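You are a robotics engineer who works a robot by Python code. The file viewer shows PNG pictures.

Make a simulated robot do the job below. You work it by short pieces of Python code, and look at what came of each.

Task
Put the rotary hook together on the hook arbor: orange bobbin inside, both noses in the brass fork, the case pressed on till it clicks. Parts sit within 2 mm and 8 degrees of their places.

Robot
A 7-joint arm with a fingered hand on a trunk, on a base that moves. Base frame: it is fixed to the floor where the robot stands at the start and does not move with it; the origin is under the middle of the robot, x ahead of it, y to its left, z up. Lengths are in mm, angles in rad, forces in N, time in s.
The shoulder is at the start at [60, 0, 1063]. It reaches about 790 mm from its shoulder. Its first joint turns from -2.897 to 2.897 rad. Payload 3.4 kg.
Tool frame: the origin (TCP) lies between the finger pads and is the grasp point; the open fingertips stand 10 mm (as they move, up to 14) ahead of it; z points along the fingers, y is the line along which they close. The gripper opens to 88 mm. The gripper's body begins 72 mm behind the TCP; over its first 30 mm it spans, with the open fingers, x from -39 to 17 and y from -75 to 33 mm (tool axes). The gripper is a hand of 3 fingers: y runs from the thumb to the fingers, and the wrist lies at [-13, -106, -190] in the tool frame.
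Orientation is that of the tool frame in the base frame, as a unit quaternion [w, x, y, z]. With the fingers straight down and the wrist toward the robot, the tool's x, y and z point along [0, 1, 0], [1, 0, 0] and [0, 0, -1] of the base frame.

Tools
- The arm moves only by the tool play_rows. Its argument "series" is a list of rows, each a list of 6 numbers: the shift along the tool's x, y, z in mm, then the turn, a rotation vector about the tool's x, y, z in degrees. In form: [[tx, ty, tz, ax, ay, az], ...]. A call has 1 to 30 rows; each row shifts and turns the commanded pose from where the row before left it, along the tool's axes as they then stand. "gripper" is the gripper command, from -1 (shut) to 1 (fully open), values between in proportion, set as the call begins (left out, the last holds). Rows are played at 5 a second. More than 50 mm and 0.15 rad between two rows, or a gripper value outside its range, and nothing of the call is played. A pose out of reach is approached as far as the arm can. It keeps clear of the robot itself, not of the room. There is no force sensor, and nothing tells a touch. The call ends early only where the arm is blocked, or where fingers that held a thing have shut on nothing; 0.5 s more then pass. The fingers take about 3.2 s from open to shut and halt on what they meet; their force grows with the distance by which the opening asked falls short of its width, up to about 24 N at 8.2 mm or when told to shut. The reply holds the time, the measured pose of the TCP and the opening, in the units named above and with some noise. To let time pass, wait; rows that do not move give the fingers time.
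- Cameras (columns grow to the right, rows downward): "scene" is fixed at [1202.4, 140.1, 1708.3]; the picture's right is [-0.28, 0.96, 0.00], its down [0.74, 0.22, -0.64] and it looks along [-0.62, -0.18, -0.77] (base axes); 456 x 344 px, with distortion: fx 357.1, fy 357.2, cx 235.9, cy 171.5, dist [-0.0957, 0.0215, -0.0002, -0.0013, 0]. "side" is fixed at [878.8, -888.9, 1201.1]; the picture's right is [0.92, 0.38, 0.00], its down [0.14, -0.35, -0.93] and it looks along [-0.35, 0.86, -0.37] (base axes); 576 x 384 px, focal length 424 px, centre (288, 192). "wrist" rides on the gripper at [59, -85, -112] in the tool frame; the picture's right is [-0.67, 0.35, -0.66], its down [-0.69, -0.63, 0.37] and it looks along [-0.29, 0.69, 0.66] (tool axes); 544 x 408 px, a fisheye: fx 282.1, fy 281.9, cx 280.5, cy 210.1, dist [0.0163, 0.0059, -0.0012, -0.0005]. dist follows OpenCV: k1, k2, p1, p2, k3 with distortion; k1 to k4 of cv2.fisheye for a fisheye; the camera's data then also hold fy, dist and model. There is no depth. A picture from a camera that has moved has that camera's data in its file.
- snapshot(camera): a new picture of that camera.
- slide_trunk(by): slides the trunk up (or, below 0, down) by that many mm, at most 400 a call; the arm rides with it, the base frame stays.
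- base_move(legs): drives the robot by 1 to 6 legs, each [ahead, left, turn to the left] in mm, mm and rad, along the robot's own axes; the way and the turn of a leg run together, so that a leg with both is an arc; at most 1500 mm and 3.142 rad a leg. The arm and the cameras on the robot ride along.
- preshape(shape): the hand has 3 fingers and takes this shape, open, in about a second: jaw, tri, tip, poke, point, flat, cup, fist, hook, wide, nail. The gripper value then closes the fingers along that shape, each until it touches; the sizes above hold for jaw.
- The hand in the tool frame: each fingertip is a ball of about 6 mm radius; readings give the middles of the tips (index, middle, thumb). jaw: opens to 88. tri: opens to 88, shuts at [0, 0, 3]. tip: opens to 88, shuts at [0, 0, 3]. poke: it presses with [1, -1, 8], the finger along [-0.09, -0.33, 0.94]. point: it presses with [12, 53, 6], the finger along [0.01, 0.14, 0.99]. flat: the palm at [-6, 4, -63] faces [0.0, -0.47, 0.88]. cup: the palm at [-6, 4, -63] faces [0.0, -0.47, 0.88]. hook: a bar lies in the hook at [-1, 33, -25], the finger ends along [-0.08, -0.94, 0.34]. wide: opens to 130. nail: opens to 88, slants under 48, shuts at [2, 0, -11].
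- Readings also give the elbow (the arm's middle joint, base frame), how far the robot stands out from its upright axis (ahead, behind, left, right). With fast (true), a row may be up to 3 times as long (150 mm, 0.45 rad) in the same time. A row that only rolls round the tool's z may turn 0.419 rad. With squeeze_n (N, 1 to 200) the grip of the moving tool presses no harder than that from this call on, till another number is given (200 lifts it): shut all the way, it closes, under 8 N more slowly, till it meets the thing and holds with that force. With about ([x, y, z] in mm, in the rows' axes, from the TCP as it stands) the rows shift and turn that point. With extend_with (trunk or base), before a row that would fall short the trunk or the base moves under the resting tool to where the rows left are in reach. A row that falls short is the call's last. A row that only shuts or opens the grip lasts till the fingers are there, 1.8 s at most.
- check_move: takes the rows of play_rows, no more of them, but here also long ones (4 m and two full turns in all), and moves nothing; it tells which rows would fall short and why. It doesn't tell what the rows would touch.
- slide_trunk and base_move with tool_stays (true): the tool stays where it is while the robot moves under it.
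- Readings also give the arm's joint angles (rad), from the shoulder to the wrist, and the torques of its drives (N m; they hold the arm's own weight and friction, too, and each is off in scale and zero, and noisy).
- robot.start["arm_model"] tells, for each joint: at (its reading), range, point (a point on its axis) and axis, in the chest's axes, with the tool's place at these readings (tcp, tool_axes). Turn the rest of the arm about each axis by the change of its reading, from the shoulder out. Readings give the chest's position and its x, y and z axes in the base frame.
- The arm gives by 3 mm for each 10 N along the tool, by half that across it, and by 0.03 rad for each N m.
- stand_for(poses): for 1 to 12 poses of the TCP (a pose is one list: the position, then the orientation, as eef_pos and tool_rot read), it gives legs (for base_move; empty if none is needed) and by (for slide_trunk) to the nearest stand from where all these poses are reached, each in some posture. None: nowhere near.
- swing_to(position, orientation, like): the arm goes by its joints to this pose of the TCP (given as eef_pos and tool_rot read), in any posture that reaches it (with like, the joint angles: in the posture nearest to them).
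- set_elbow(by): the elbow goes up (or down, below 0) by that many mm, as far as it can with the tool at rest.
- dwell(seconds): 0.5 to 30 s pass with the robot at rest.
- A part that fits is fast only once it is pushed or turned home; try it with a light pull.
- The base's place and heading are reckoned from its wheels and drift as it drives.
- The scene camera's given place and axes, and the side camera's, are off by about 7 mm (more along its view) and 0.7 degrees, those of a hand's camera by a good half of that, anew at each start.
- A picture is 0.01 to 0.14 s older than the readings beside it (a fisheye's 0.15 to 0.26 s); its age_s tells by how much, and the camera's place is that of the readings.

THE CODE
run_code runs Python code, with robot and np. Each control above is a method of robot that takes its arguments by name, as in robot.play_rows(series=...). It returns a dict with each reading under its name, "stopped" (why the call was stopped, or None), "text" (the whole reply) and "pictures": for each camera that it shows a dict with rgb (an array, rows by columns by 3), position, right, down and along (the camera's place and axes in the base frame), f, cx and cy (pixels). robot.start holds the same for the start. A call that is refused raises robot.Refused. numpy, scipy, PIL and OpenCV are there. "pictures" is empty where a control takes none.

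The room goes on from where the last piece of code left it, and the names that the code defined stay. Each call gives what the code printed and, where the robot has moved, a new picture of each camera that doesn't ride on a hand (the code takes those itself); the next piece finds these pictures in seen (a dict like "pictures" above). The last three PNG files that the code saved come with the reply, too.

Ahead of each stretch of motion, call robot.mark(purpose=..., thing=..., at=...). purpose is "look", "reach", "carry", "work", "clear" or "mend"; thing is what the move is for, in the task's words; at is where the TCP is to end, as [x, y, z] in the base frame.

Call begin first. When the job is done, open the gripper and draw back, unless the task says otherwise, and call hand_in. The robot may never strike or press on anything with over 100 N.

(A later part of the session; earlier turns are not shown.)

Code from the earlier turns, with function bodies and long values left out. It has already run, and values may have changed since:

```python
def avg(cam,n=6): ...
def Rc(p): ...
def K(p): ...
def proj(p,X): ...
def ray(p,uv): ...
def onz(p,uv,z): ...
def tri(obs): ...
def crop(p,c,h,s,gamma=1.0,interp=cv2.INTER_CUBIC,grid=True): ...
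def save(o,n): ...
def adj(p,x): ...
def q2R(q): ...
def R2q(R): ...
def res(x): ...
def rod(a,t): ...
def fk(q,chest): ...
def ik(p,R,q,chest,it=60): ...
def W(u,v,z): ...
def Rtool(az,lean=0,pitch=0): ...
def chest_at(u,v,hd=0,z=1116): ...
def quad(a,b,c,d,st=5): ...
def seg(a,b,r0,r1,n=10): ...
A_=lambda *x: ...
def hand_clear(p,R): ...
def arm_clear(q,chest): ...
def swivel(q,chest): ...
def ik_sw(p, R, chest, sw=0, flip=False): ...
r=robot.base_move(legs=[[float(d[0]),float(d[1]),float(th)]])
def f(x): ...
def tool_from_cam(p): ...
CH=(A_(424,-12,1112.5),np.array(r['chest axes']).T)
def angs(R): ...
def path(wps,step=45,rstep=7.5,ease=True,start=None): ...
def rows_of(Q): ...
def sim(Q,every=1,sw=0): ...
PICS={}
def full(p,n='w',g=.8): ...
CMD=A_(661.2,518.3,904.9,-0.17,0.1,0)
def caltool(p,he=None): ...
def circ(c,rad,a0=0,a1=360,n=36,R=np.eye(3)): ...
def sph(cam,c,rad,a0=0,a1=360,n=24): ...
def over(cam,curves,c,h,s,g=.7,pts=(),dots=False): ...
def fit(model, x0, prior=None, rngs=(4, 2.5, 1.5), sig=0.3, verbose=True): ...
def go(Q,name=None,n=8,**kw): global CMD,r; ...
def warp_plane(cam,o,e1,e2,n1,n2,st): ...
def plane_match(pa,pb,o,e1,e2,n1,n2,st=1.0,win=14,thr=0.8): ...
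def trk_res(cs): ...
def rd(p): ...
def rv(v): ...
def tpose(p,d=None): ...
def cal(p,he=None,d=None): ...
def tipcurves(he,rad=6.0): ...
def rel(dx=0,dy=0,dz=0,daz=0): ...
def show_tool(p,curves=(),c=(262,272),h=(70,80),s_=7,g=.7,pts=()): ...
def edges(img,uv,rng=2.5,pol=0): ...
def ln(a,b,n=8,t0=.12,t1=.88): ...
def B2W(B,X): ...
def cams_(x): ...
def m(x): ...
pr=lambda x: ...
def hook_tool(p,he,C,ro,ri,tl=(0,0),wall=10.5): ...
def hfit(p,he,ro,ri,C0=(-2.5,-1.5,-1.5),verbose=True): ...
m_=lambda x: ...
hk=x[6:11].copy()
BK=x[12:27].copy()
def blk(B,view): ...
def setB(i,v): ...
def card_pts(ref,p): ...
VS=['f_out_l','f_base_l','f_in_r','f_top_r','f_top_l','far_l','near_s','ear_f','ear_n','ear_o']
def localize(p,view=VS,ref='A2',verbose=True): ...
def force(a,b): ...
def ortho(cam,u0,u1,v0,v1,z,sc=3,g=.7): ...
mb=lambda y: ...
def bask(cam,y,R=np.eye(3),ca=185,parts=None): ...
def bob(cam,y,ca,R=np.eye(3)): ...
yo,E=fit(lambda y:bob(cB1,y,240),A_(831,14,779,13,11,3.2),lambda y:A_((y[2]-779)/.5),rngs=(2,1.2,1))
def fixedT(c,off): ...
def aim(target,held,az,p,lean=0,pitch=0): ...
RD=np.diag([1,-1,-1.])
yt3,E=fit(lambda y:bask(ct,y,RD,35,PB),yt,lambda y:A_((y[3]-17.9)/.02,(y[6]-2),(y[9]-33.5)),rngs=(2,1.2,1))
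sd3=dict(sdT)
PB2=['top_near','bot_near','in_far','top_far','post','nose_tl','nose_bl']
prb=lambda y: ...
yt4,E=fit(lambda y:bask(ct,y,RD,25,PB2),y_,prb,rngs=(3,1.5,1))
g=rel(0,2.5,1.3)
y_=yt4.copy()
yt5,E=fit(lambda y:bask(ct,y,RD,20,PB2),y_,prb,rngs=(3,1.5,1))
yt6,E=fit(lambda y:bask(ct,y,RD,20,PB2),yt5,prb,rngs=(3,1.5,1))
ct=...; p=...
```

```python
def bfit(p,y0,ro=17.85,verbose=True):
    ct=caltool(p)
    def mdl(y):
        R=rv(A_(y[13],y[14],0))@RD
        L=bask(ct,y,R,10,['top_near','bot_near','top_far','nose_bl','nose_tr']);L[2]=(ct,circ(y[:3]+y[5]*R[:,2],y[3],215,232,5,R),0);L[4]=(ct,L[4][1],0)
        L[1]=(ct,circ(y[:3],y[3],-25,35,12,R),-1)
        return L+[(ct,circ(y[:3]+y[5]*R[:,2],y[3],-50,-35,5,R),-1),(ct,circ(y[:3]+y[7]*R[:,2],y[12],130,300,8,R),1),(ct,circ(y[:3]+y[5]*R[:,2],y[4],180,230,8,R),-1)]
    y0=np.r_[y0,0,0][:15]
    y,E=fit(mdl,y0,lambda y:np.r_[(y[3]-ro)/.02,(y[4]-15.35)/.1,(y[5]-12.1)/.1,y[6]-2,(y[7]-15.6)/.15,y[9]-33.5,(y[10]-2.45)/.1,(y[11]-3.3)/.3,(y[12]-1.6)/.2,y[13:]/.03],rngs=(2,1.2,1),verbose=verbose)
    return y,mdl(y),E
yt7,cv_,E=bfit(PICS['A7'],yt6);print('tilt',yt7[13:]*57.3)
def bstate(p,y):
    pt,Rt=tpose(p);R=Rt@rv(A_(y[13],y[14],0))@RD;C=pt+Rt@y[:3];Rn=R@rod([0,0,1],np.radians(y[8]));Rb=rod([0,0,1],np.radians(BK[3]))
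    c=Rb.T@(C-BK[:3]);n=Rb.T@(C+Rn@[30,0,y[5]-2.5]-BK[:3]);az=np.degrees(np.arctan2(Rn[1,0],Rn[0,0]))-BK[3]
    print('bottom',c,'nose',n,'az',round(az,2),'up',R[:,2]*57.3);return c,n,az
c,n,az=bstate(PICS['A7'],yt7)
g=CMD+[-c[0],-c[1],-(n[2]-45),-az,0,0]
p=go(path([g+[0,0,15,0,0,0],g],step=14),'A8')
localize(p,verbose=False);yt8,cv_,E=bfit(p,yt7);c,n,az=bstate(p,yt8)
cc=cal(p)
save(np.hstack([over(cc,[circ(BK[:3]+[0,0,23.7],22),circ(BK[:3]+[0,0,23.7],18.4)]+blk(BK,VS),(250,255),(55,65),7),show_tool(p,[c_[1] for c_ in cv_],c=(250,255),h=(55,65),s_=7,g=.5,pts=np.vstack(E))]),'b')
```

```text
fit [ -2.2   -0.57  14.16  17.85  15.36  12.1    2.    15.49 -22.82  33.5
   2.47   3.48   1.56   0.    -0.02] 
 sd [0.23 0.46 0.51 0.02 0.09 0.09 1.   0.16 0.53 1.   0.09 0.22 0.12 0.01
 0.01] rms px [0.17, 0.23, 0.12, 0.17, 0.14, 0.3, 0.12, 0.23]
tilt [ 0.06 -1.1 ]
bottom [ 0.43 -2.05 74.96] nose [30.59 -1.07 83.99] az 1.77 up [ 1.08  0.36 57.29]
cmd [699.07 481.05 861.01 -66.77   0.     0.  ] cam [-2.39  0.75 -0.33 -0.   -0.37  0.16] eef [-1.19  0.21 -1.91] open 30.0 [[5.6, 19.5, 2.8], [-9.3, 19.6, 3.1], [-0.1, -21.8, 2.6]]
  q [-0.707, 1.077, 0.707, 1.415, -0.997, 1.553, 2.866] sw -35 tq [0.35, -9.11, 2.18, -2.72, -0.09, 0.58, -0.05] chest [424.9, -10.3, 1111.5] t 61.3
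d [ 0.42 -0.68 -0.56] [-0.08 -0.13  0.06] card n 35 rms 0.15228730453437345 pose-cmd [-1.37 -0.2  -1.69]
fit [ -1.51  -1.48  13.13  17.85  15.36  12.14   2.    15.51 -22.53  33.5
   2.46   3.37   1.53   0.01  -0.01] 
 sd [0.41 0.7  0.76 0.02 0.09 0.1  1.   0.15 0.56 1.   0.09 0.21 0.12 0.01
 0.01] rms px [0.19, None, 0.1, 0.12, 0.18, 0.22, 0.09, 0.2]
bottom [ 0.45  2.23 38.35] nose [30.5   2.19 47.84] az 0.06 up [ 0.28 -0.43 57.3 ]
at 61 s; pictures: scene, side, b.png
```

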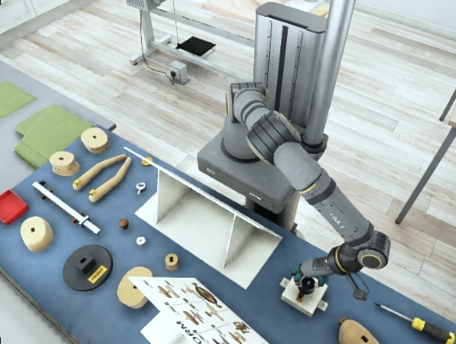

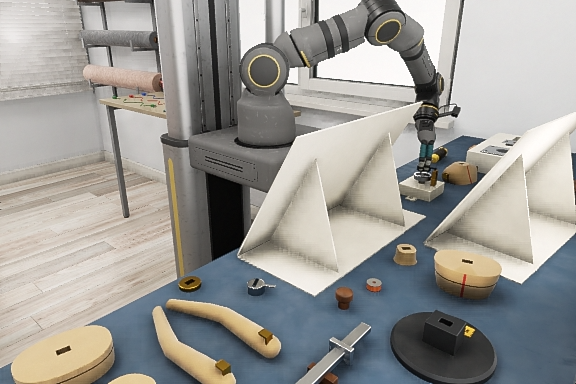

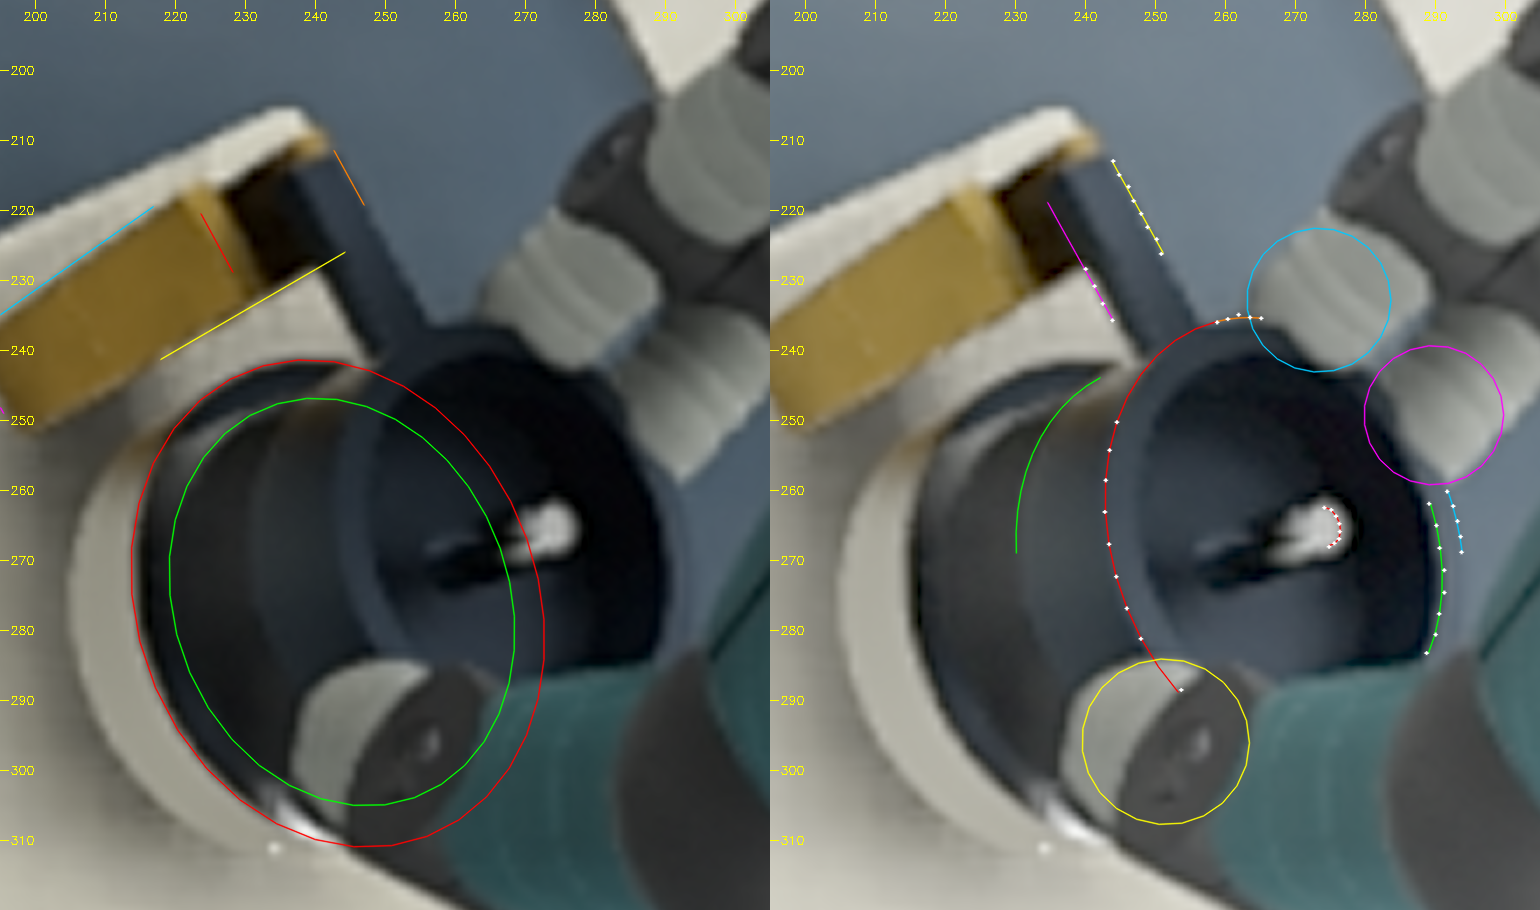

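```python
c,n,az=bstate(PICS['A8'],yt7)
g=CMD+[-c[0],-c[1],-(c[2]-26),0.3,0,0]
p=go(path([g+[0,0,7,0,0,0],g],step=4,ease=False),'A9')
VS2=['f_out_l','f_base_l','f_top_l','far_l','near_s','ear_f','ear_n','ear_o']
localize(p,VS2,verbose=False);c,n,az=bstate(p,yt7);print('push',force(PICS['A8'],p))
cc=cal(p);_,cv_,E=bfit(p,yt7)
save(np.hstack([over(cc,[circ(BK[:3]+[0,0,23.7],22),circ(BK[:3]+[0,0,23.7],18.4)]+blk(BK,VS),(255,255),(55,65),7),crop(p,(255,255),(55,65),7,.5)]),'b')
```

```text
bottom [ 0.17  1.13 37.32] nose [30.28  1.04 46.59] az -0.23 up [ 0.62  0.2  57.3 ]
cmd [698.9  479.92 849.69 -66.47   0.     0.  ] cam [-2.95  0.56 -1.51  0.23 -0.33  0.05] eef [-2.14  0.62 -2.49] open 29.9 [[4.9, 18.8, 3.5], [-9.8, 19.5, 2.3], [-0.4, -22.3, 2.1]]
  q [-0.716, 1.1, 0.693, 1.415, -1.009, 1.532, 2.869] sw -35 tq [0.52, -9.01, 2.02, -2.74, -0.04, 0.79, -0.03] chest [424.9, -10.3, 1111.5] t 63.0
d [ 0.83 -0.43 -0.08] [ 0.02 -0.06  0.09] card n 30 rms 0.17264196654862796 pose-cmd [-1.72  0.16 -2.08]
bottom [-0.35  0.34 25.6 ] nose [29.75  0.53 34.88] az 0.29 up [ 0.61  0.19 57.3 ]
push [ 0.1  -0.57  0.1 ]
fit [ -2.05  -1.18  13.65  17.85  15.38  12.1    2.    15.59 -23.22  33.5
   2.49   3.51   1.55   0.01  -0.01] 
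 sd [0.41 0.71 0.77 0.02 0.09 0.09 1.   0.13 0.62 1.   0.1  0.24 0.11 0.01
 0.01] rms px [0.16, None, 0.1, 0.15, 0.15, 0.12, 0.16, 0.16]
at 63 s; pictures: scene, side, b.png
```

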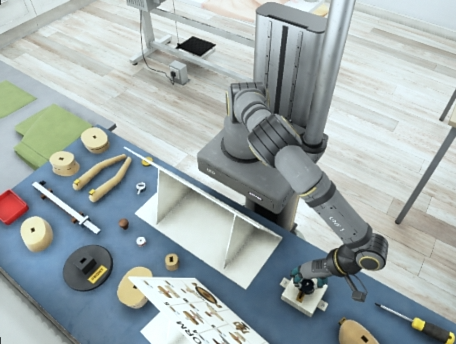

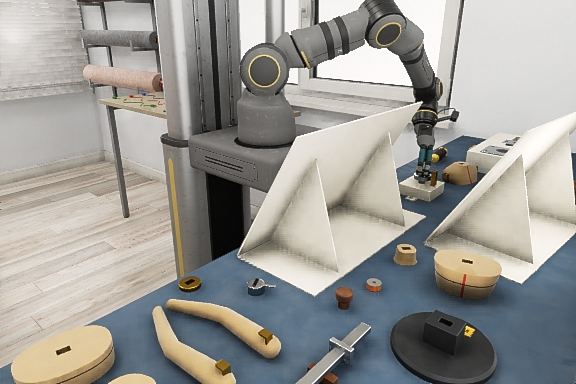

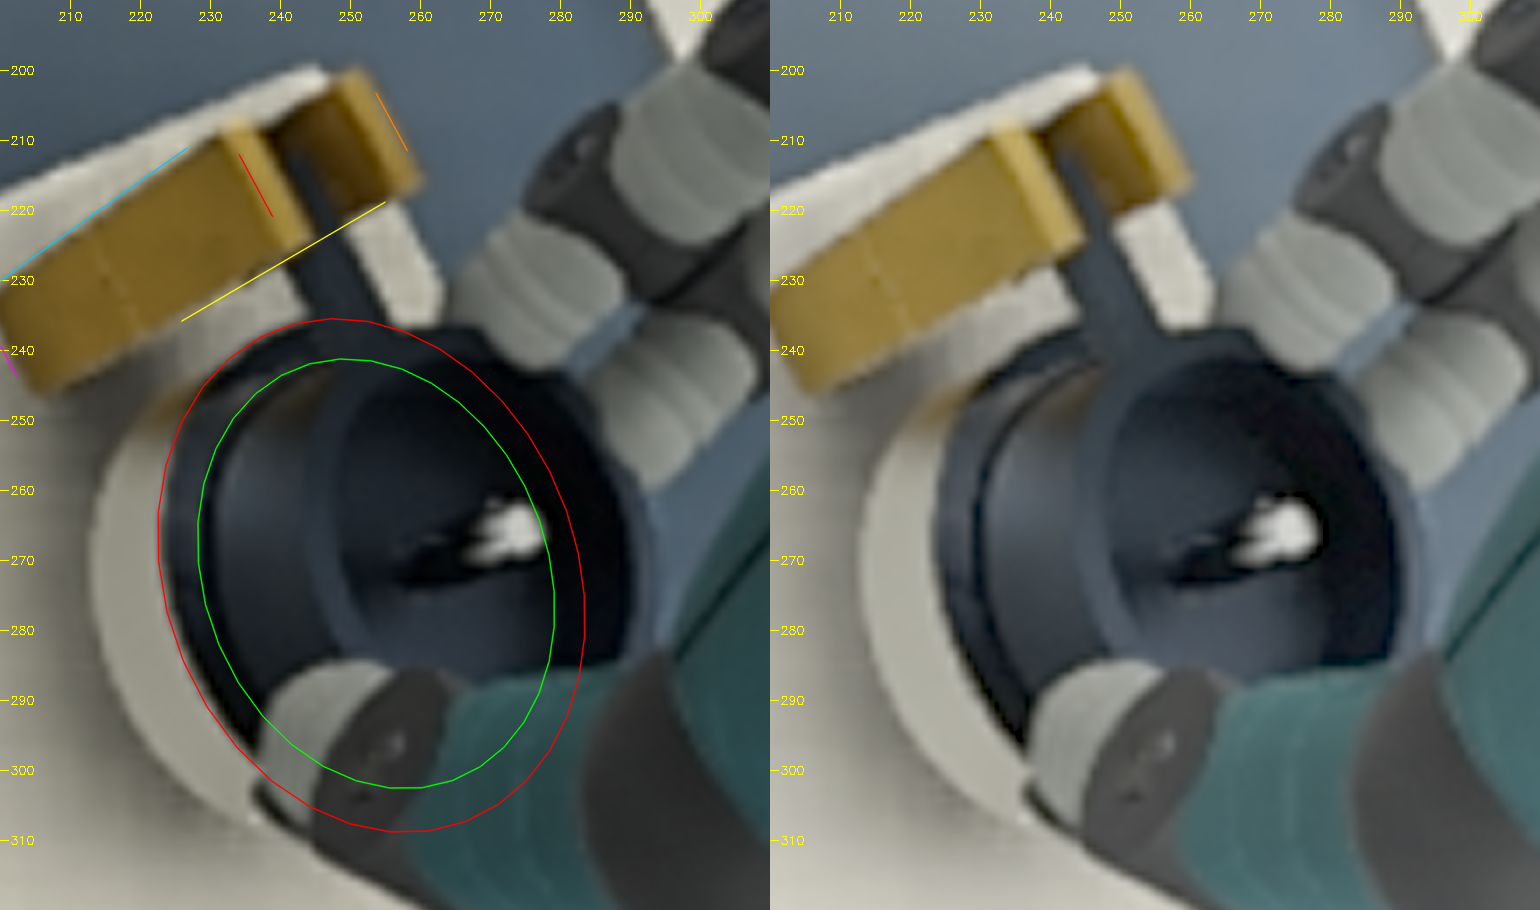

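```python
g=CMD+[0.5,-0.6,-6,0,0,0]
p=go([g+[0,0,5,0,0,0],g+[0,0,3.3,0,0,0],g+[0,0,1.6,0,0,0],g],'A10')
localize(p,VS2,verbose=False);c,n,az=bstate(p,yt7);print('push',force(PICS['A8'],p))
cc=cal(p);y_,cv_,E=bfit(p,yt7);bstate(p,y_)
save(np.hstack([over(cc,[circ(BK[:3]+[0,0,23.7],22),circ(BK[:3]+[0,0,23.7],18.4)]+blk(BK,VS),(255,255),(55,65),7),crop(p,(255,255),(55,65),7,.5)]),'b')
```

```text
cmd [699.4  479.32 843.69 -66.47   0.     0.  ] cam [-1.22 -0.01 -0.16  0.22 -0.35  0.08] eef [-1.46  0.58 -1.39] open 30.0 [[4.9, 18.8, 3.5], [-9.8, 19.5, 2.3], [-0.4, -22.3, 2.1]]
  q [-0.719, 1.108, 0.686, 1.41, -1.012, 1.524, 2.869] sw -35 tq [0.35, -8.94, 1.85, -2.63, -0.07, 0.68, -0.02] chest [424.8, -10.3, 1111.5] t 64.7
d [0.03 0.04 0.22] [ 0.   -0.11  0.11] card n 28 rms 0.12888620036087448 pose-cmd [-1.3   0.33 -0.55]
bottom [ 0.57 -0.1  21.13] nose [30.66  0.09 30.44] az 0.31 up [ 0.56  0.2  57.3 ]
push [ 0.11 -0.48 -0.29]
fit [ -0.56  -3.31  11.17  17.85  15.33  12.13   2.    15.54 -22.12  33.5
   2.44   3.3    1.55   0.02   0.02] 
 sd [0.89 1.16 1.42 0.02 0.09 0.1  1.   0.14 1.04 1.   0.09 0.21 0.12 0.01
 0.02] rms px [0.29, None, 0.11, 0.3, 0.07, 0.75, 0.12, 0.24]
bottom [ 0.97  3.05 24.14] nose [30.8   3.28 34.29] az 0.99 up [-0.96 -1.76 57.26]
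at 65 s; pictures: scene, side, b.png
```

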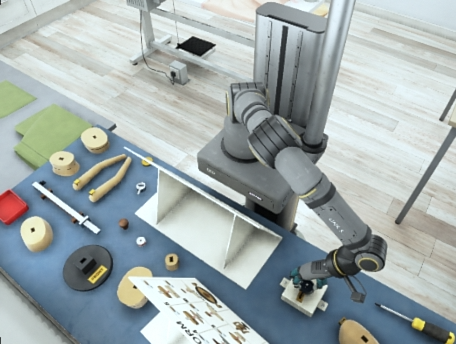

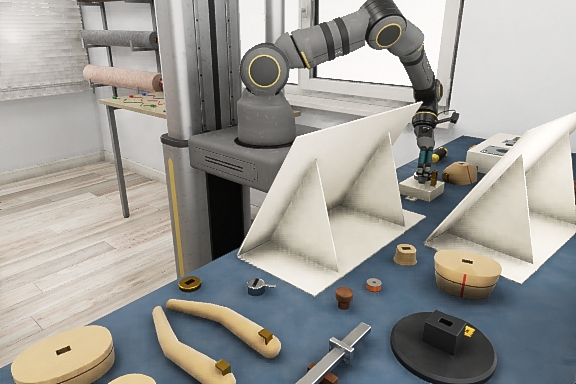

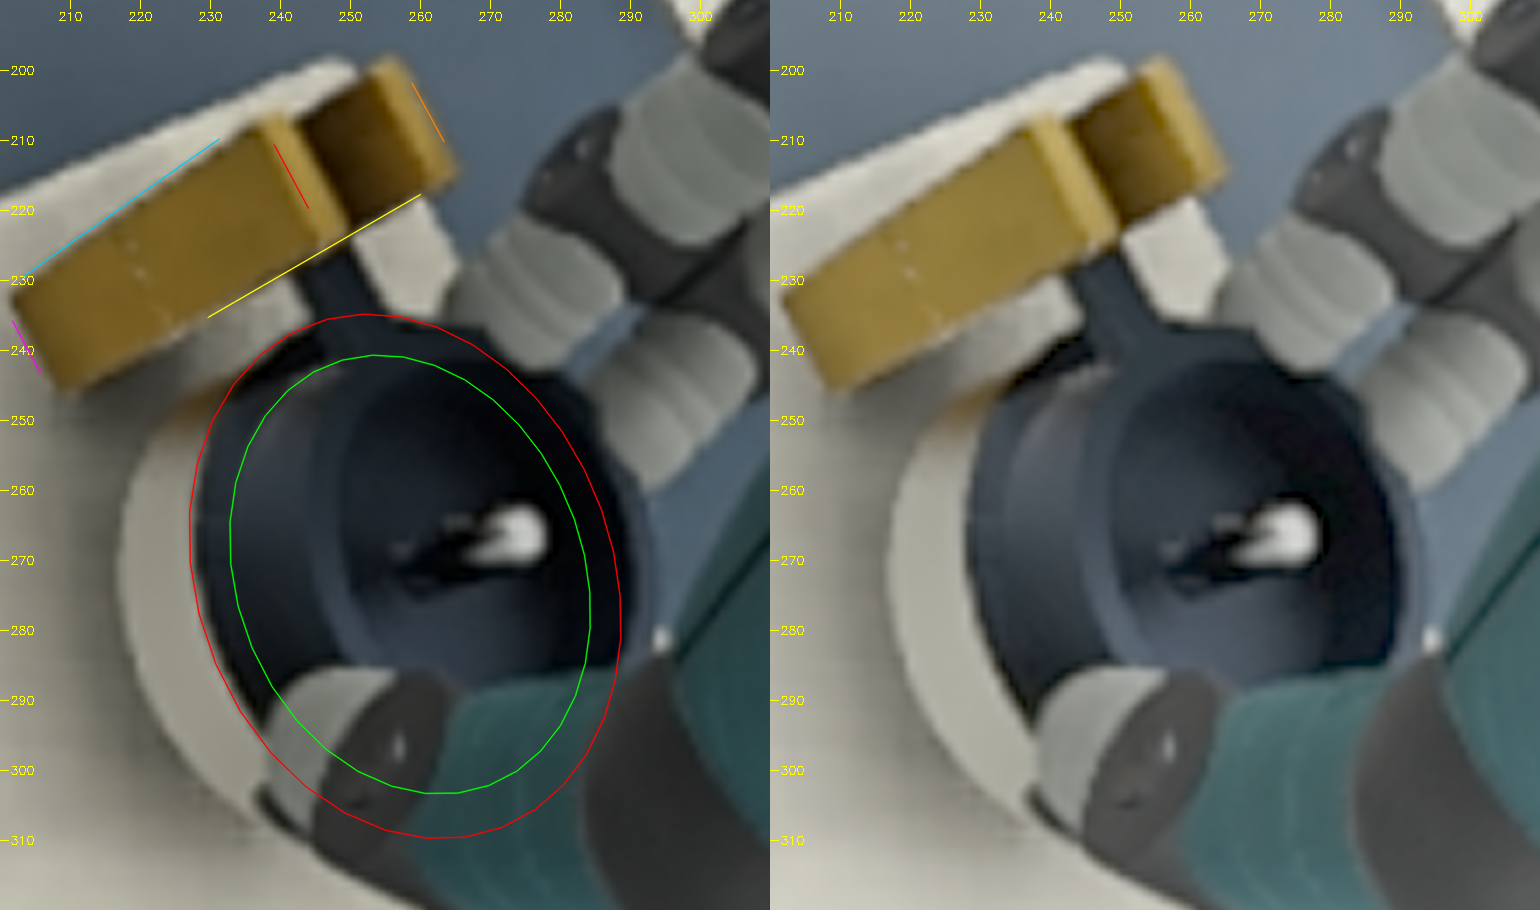

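```python
g=CMD+[-0.3,0,-2.2,0,0,0]
p=go([g+[0,0,1.1,0,0,0],g],'A11')
localize(p,VS2,verbose=False);c,n,az=bstate(p,yt7);print('push',force(PICS['A8'],p))
im=[crop(p,(255,255),(55,65),7,.5)]
if c[2]<20.5:
    robot.mark(purpose='clear',thing='basket of the rotary hook',at=[float(x) for x in W(698,479,900)])
    p=go([g,g,g+[0,0,1,0,0,0],g+[0,0,4,0,0,0]],'A12',gripper=0.05)
    localize(p,VS2,verbose=False);cc=cal(p)
    im.append(over(cc,[circ(BK[:3]+[0,0,23.7],22),circ(BK[:3]+[0,0,27.8],17.85),circ(BK[:3]+[0,0,27.8],15.3),circ(BK[:3]+[0,0,31.2],1.6)],(255,255),(55,65),7,.5))
    save(np.hstack([crop(avg('side',8),(423,174),20,16),crop(avg('scene',8),(305,288),20,16)]),'c')
save(np.hstack(im),'b')
```

```text
cmd [699.1  479.32 841.49 -66.47   0.     0.  ] cam [-2.08  0.07  1.09  0.3  -0.35  0.04] eef [-1.25  0.23  1.01] open 30.0 [[4.9, 18.8, 3.5], [-9.8, 19.5, 2.3], [-0.7, -22.7, 1.6]]
  q [-0.719, 1.11, 0.684, 1.41, -1.012, 1.524, 2.871] sw -35 tq [0.28, -8.13, 1.86, -2.08, 0.12, 0.31, -0.03] chest [424.8, -10.4, 1111.6] t 65.7
d [ 0.44 -0.17  0.14] [-0.02 -0.12  0.02] card n 28 rms 0.09212511172015134 pose-cmd [-1.22 -0.02  1.19]
bottom [ 0.36 -0.45 20.67] nose [30.45 -0.25 29.99] az 0.32 up [ 0.54  0.24 57.3 ]
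push [-0.38 -0.46 -2.26]
at 66 s; pictures: scene, side, b.png
```

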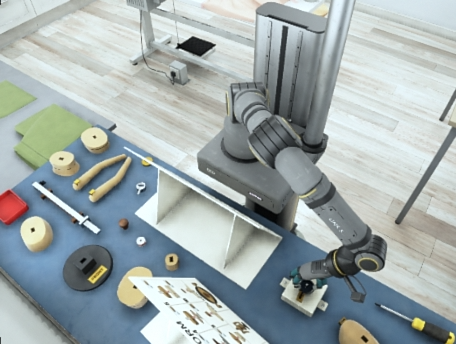

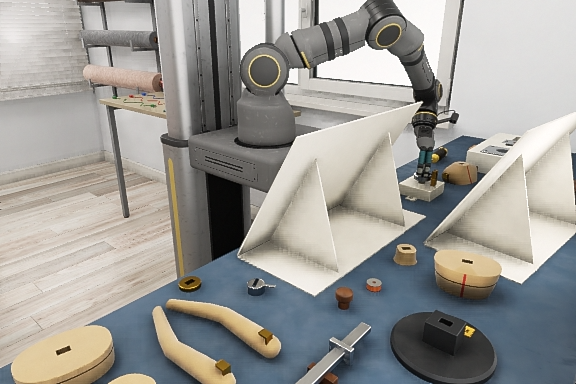

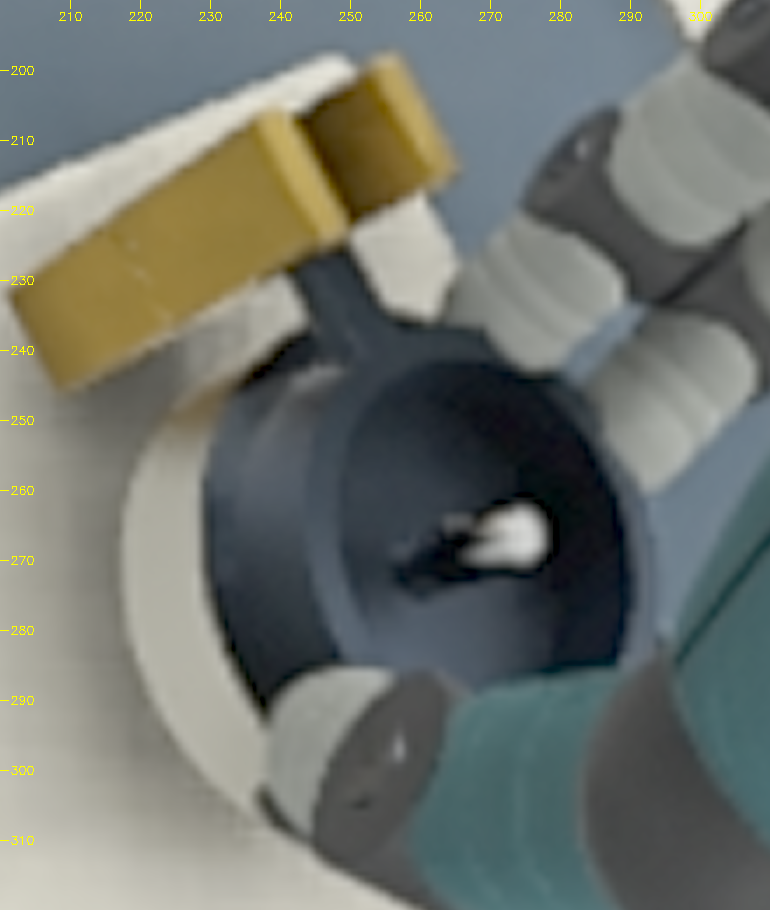

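```python
robot.mark(purpose='clear',thing='basket of the rotary hook',at=[float(x) for x in W(698,479,900)])
g=CMD+[0,0,2,0,0,0]
p=go([g,g,g,g+[0,0,3,0,0,0],g+[0,0,10,0,0,0]],'A12',gripper=0.05)
localize(p,VS2,verbose=False);cc=cal(p)
save(np.hstack([crop(p,(250,260),(55,65),7,.5),over(cc,[circ(BK[:3]+[0,0,23.7],22),circ(BK[:3]+[0,0,27.8],17.85),circ(BK[:3]+[0,0,27.8],15.3),circ(BK[:3]+[0,0,31.2],1.6)],(250,260),(55,65),7,.5)]),'b')
save(np.hstack([crop(avg('side',8),(423,174),20,16),crop(avg('scene',8),(305,288),20,16)]),'c')
```

```text
cmd [699.1  479.32 853.49 -66.47   0.     0.  ] cam [-0.07  1.46 -0.12  0.25 -0.33  0.2 ] eef [-1.28  2.13 -1.19] open 44.7 [[4.5, 28.7, 3.0], [-10.2, 28.8, 2.8], [0.3, -29.0, 2.0]]
  q [-0.717, 1.087, 0.689, 1.412, -1.0, 1.538, 2.861] sw -35 tq [0.22, -8.86, 2.01, -2.54, -0.09, 0.57, -0.01] chest [424.8, -10.3, 1111.5] t 67.8
d [-0.15 -0.24 -0.22] [-0.03 -0.1   0.04] card n 31 rms 0.08832013585326942 pose-cmd [-0.82  1.55 -0.87]
at 68 s; pictures: scene, side, b.png, c.png
```

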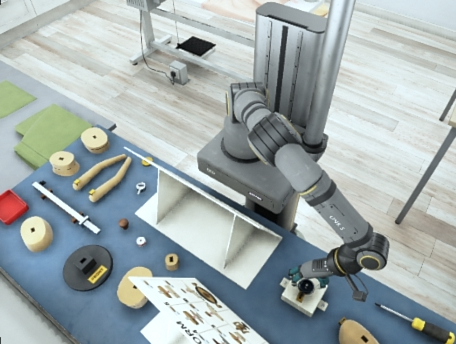

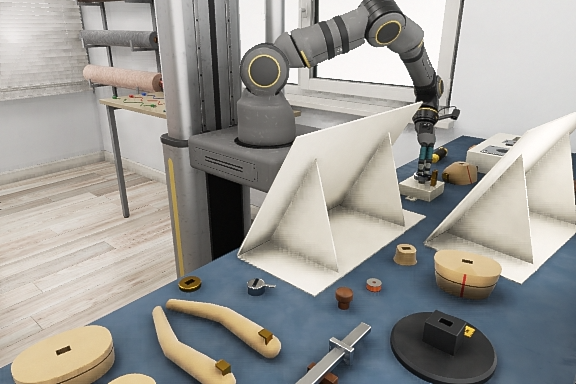

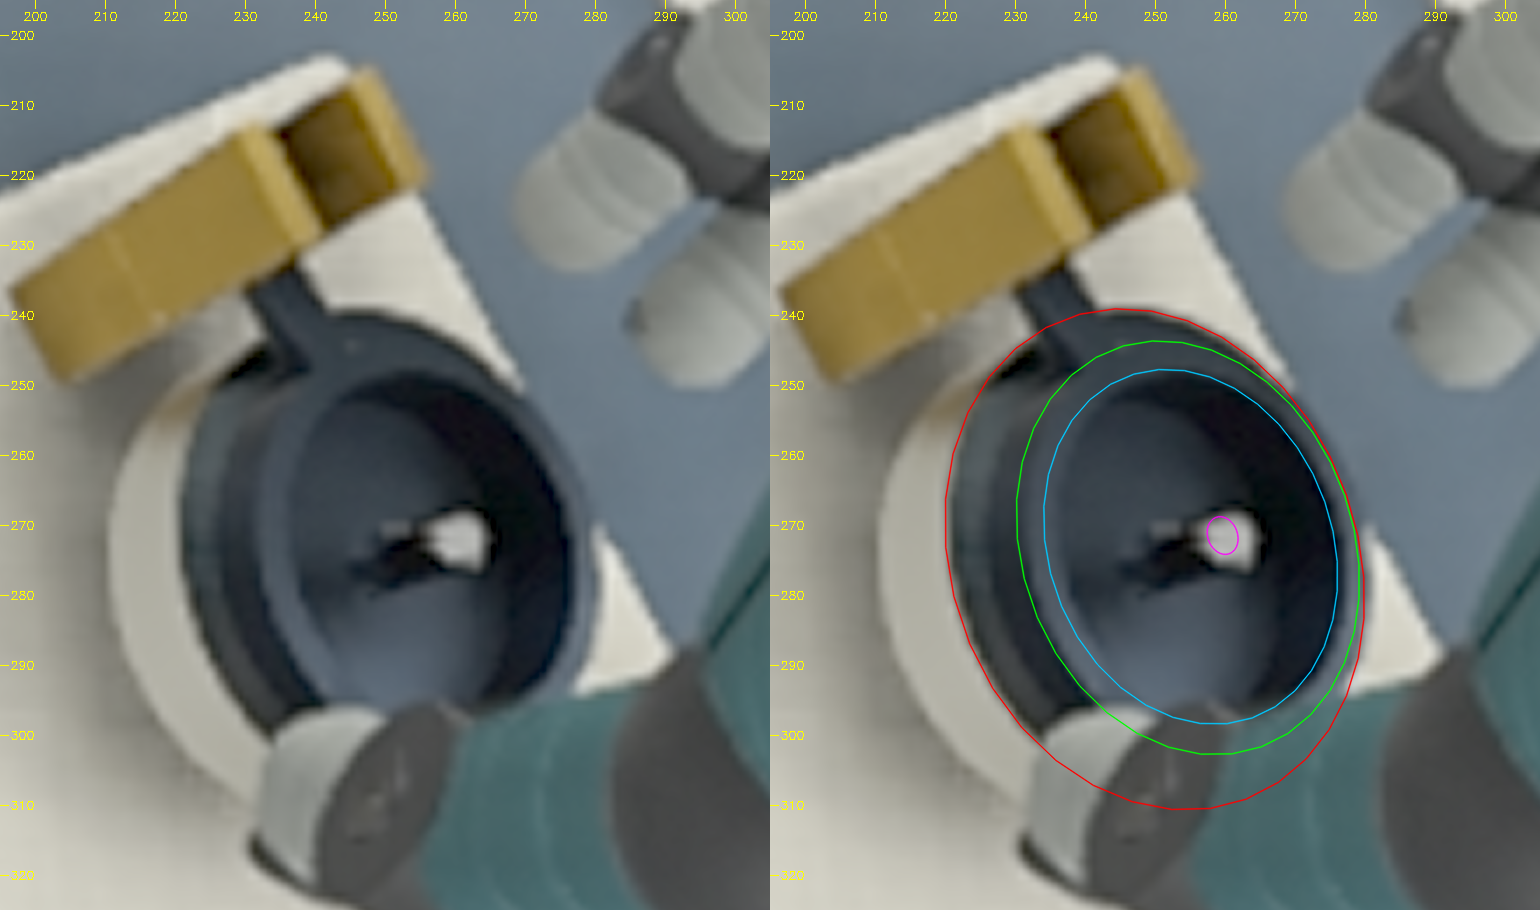

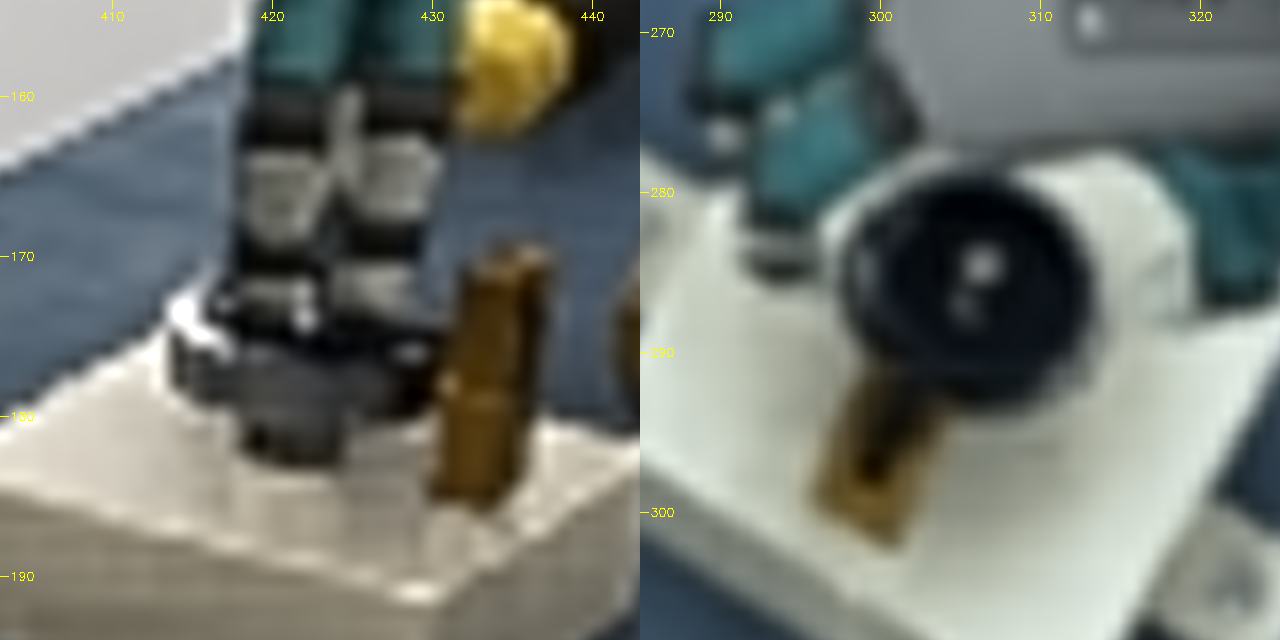

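```python
for k,C,a0 in [('H2',hk[:3],15),('H1',hk[:3],0),('A6',BK[:3]+[0,0,23.7],260)]:
    c=cal(PICS[k])
    y,E=fit(lambda y:[(c,circ(C-[0,0,y[0]],18.2,a0-25,a0+25,12),1)],[8],rngs=(2.5,1.5))
cc=cal(PICS['A12'])
def seat(cc,y,ca=78):
    R=rv(A_(y[3],y[4],0));C=BK[:3]+y[:3]
    return [(cc,circ(C,y[5],ca-40,ca+50,14,R),1),(cc,circ(C,y[6],ca+130,ca+250,18,R),-1),(cc,circ(C+3.4*R[:,2],1.9,ca+90,ca+270,8,R),1),(cc,circ(C,y[5],ca+135,ca+165,6,R),-1)]
y,E=fit(lambda y:seat(cc,y),[0,0,29,0,0,17.6,15.3],lambda y:np.r_[y[:2]/.4,y[3:5]/.05,(y[5]-17.75)/.2,(y[6]-15.35)/.1],rngs=(2,1.2));print('tilt',y[3:5]*57.3)
save(over(cc,[c[1] for c in seat(cc,y)],(250,268),(45,45),10,.5,pts=np.vstack(E)),'a')
for az in (100,115,130,145):
    for sw in (-20,0,20,40):
        q=ik_sw(W(832,14.5,795),Rtool(az),CH,sw);print(az,sw,q,arm_clear(q,CH))
```

```text
fit [7.84] 
 sd [0.13] rms px [0.15]
fit [8.33] 
 sd [0.15] rms px [0.5]
fit [7.64] 
 sd [0.09] rms px [0.21]
fit [-0.55 -0.08 28.89 -0.01  0.   17.77 15.34] 
 sd [0.11 0.38 0.48 0.01 0.01 0.13 0.09] rms px [0.26, 0.18, 0.38, 0.39]
tilt [-0.48  0.23]
100 -20 [ 0.78  1.09  0.38  1.46  0.17  1.06 -2.38] {'wrist': 96, 'palm': 76, 'cam': 87, 'fing': 76, 'fore': 22, 'upper': 127}
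100 0 [ 0.5   1.04  0.    1.46  0.54  1.14 -2.6 ] {'wrist': 96, 'palm': 76, 'cam': 87, 'fing': 76, 'fore': 36, 'upper': 123}
100 20 [ 0.22  1.09 -0.38  1.46  0.88  1.28 -2.78] {'wrist': 96, 'palm': 76, 'cam': 87, 'fing': 76, 'fore': 44, 'upper': 106}
100 40 [-0.01  1.22 -0.72  1.46  1.18  1.46 -2.89] {'wrist': 96, 'palm': 76, 'cam': 87, 'fing': 76, 'fore': 45, 'upper': 79}
115 -20 [ 0.71  1.14  0.37  1.36  0.05  1.2  -2.5 ] {'wrist': 103, 'palm': 72, 'cam': 114, 'fing': 65, 'fore': 34, 'upper': 111}
115 0 [ 0.46  1.09 -0.    1.36  0.41  1.25 -2.7 ] {'wrist': 103, 'palm': 72, 'cam': 114, 'fing': 65, 'fore': 48, 'upper': 109}
115 20 [ 0.2   1.14 -0.37  1.36  0.74  1.36 -2.88] {'wrist': 103, 'palm': 72, 'cam': 114, 'fing': 65, 'fore': 55, 'upper': 95}
115 40 [-0.02  1.26 -0.71  1.36  1.05  1.51 -3.  ] {'wrist': 103, 'palm': 72, 'cam': 114, 'fing': 65, 'fore': 53, 'upper': 70}
130 -20 [ 0.64  1.17  0.37  1.27 -0.06  1.31 -2.63] {'wrist': 109, 'palm': 68, 'cam': 139, 'fing': 52, 'fore': 43, 'upper': 97}
130 0 [ 0.4   1.13 -0.    1.27  0.29  1.34 -2.82] {'wrist': 109, 'palm': 68, 'cam': 139, 'fing': 52, 'fore': 57, 'upper': 98}
130 20 [ 0.16  1.17 -0.37  1.27  0.61  1.42 -3.  ] {'wrist': 109, 'palm': 68, 'cam': 139, 'fing': 52, 'fore': 62, 'upper': 86}
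130 40 [-0.04  1.29 -0.7   1.27  0.92  1.55 -3.13] {'wrist': 109, 'palm': 68, 'cam': 139, 'fing': 52, 'fore': 51, 'upper': 63}
145 -20 [ 0.58  1.19  0.36  1.23 -0.17  1.39 -2.77] {'wrist': 113, 'palm': 64, 'cam': 150, 'fing': 40, 'fore': 50, 'upper': 89}
145 0 [ 0.35  1.16 -0.    1.23  0.16  1.39 -2.96] {'wrist': 113, 'palm': 64, 'cam': 150, 'fing': 40, 'fore': 63, 'upper': 91}
145 20 [ 0.12  1.19 -0.36  1.23  0.49  1.45 -3.13] {'wrist': 113, 'palm': 64, 'cam': 150, 'fing': 40, 'fore': 64, 'upper': 81}
145 40 [-0.08  1.31 -0.7   1.23  0.79  1.56  3.  ] {'wrist': 113, 'palm': 64, 'cam': 150, 'fing': 40, 'fore': 49, 'upper': 59}
at 68 s; pictures: a.png
```

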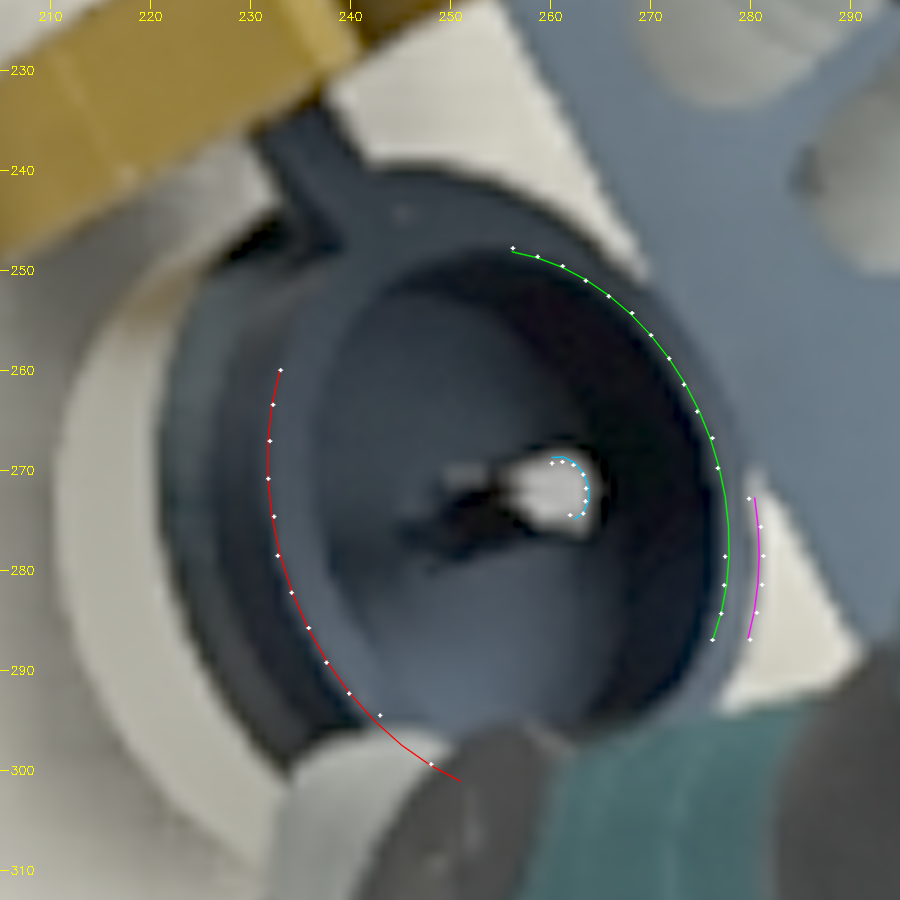

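```python
Q=path([(699,479,900,-65),(715,465,1030,-48),(770,350,1130,-15),(815,170,1140,35),(834,40,1100,85),(835,13,1000,105),(835,12,850,105)],step=48,rstep=8.3)
print(len(Q));sim(Q,2,0);sim(Q[14:],2,35);print(robot.check_move(series=rows_of(Q))['text'])
```

```text
28
0 [699. 479. 877. -66.   0.   0.] [-1.18  0.89 -0.    1.43 -0.46  1.34  2.56] ('fing', 90)
2 [704. 475. 969. -58.   0.   0.] [-1.18  0.64 -0.    1.51 -0.51  1.43  2.39] ('fing', 73)
4 [ 722.  455. 1053.  -43.    0.    0.] [-1.15  0.38 -0.    1.63 -0.61  1.41  2.09] ('fing', 70)
6 [ 751.  397. 1111.  -27.    0.    0.] [-1.03  0.07 -0.01  1.84 -0.68  1.26  1.71] ('fing', 96)
8 [ 775.  335. 1132.  -11.    0.    0.] [-0.8  -0.18  0.    2.04 -0.64  1.    1.27] ('fing', 88)
10 [ 792.  275. 1136.    5.    0.    0.] [-0.49 -0.34  0.    2.16 -0.36  0.75  0.6 ] ('fing', 94)
12 [ 806.  215. 1139.   21.    0.    0.] [-0.13 -0.36  0.    2.17  0.21  0.71 -0.35] ('fing', 101)
14 [ 816.  163. 1140.   37.    0.    0.] [ 0.16 -0.25  0.    2.07  0.57  0.92 -1.06] ('fing', 108)
16 [ 824.  115. 1134.   53.    0.    0.] [ 0.34 -0.06  0.    1.91  0.67  1.17 -1.5 ] ('fing', 112)
18 [ 831.   72. 1121.   69.    0.    0.] [ 0.44  0.14 -0.    1.72  0.66  1.39 -1.81] ('fing', 113)
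20 [ 834.   39. 1099.   86.    0.    0.] [ 0.49  0.33 -0.    1.54  0.59  1.56 -2.07] ('fing', 112)
22 [ 835.   17. 1038.  102.    0.    0.] [ 0.49  0.52 -0.    1.46  0.48  1.6  -2.36] ('fing', 87)
24 [835.  12. 945. 105.   0.   0.] [ 0.49  0.7  -0.    1.51  0.46  1.43 -2.5 ] ('cam', 50)
26 [835.  12. 866. 105.   0.   0.] [ 0.49  0.88  0.    1.49  0.48  1.29 -2.58] ('cam', 65)
27 [835.  12. 850. 105.   0.   0.] [ 0.49  0.92  0.    1.47  0.48  1.26 -2.59] ('fore', 66)
0 [ 816.  163. 1140.   37.    0.    0.] [ 1.46 -0.58  0.98  2.07  1.12  1.29 -1.42] ('fing', 107)
2 [ 824.  115. 1134.   53.    0.    0.] [ 1.95 -0.52  1.29  1.91  1.15  1.54 -1.78] ('fing', 112)
4 [ 831.   72. 1121.   69.    0.    0.] [-0.71  0.54 -1.48  1.72  1.1   1.72 -2.08] ('fing', 113)
6 [ 834.   39. 1099.   86.    0.    0.] [-0.36  0.61 -1.19  1.54  1.02  1.84 -2.34] ('fing', 112)
8 [ 835.   17. 1038.  102.    0.    0.] [-0.17  0.74 -0.98  1.46  0.93  1.84 -2.64] ('fing', 87)
10 [835.  12. 945. 105.   0.   0.] [-0.09  0.88 -0.83  1.51  0.95  1.68 -2.79] ('cam', 50)
12 [835.  12. 866. 105.   0.   0.] [-0.02  1.04 -0.72  1.49  1.01  1.54 -2.86] ('cam', 65)
13 [835.  12. 850. 105.   0.   0.] [-0.    1.07 -0.7   1.47  1.02  1.52 -2.87] ('fore', 71)
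every row is in reach
fingertips at the last pose, as now bent (base frame): [[787.0, -237.0, 844.0], [802.0, -238.0, 844.0], [787.0, -295.0, 845.0]]
at 68 s; pictures: scene, side
```

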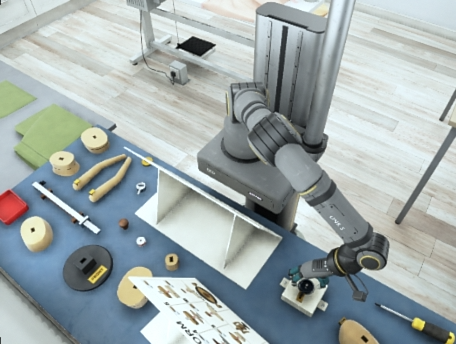

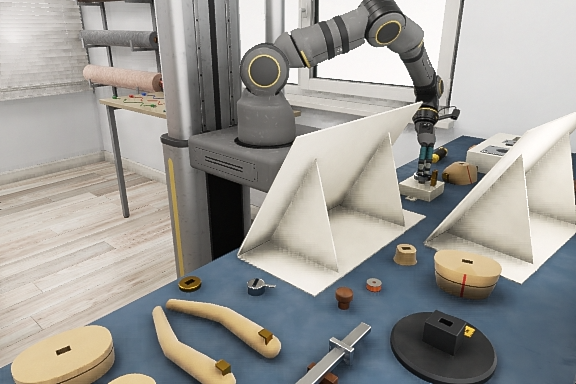

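```python
robot.mark(purpose='reach',thing='orange bobbin',at=[float(x) for x in W(832,14.5,793)])
Q=path([(699,479,900,-65),(715,465,1030,-48),(770,350,1130,-15),(815,170,1140,35),(834,40,1100,85),(834,13,1000,105),(833,13,825,105)],step=48,rstep=8.3)
p=go(Q,'O1');full(p)
c=cal(p);print(arm_clear(r['joint angles'],CH))
save(over(c,[x[1] for x in bob(c,yo,250)],proj(c,yo[:3]+[0,0,8])[0],45,11,.7),'b')
```

```text
cmd [833.  13. 825. 105.   0.   0.] cam [-2.37 -0.47 -0.9   0.2   0.08 -0.01] eef [-3.17  0.69 -3.5 ] open 44.8 [[4.5, 28.7, 3.0], [-10.2, 28.8, 2.8], [-0.8, -29.3, 1.7]]
  q [0.101, 1.068, -0.543, 1.477, 0.93, 1.405, -2.855] sw 28 tq [0.23, -9.31, -1.92, -2.53, 0.09, 0.6, -0.03] chest [424.6, -11.9, 1112.2] t 74.3
{'wrist': 100, 'palm': 79, 'cam': 80, 'fing': 76, 'fore': 58, 'upper': 112}
at 74 s; pictures: scene, side, w.png, b.png
```

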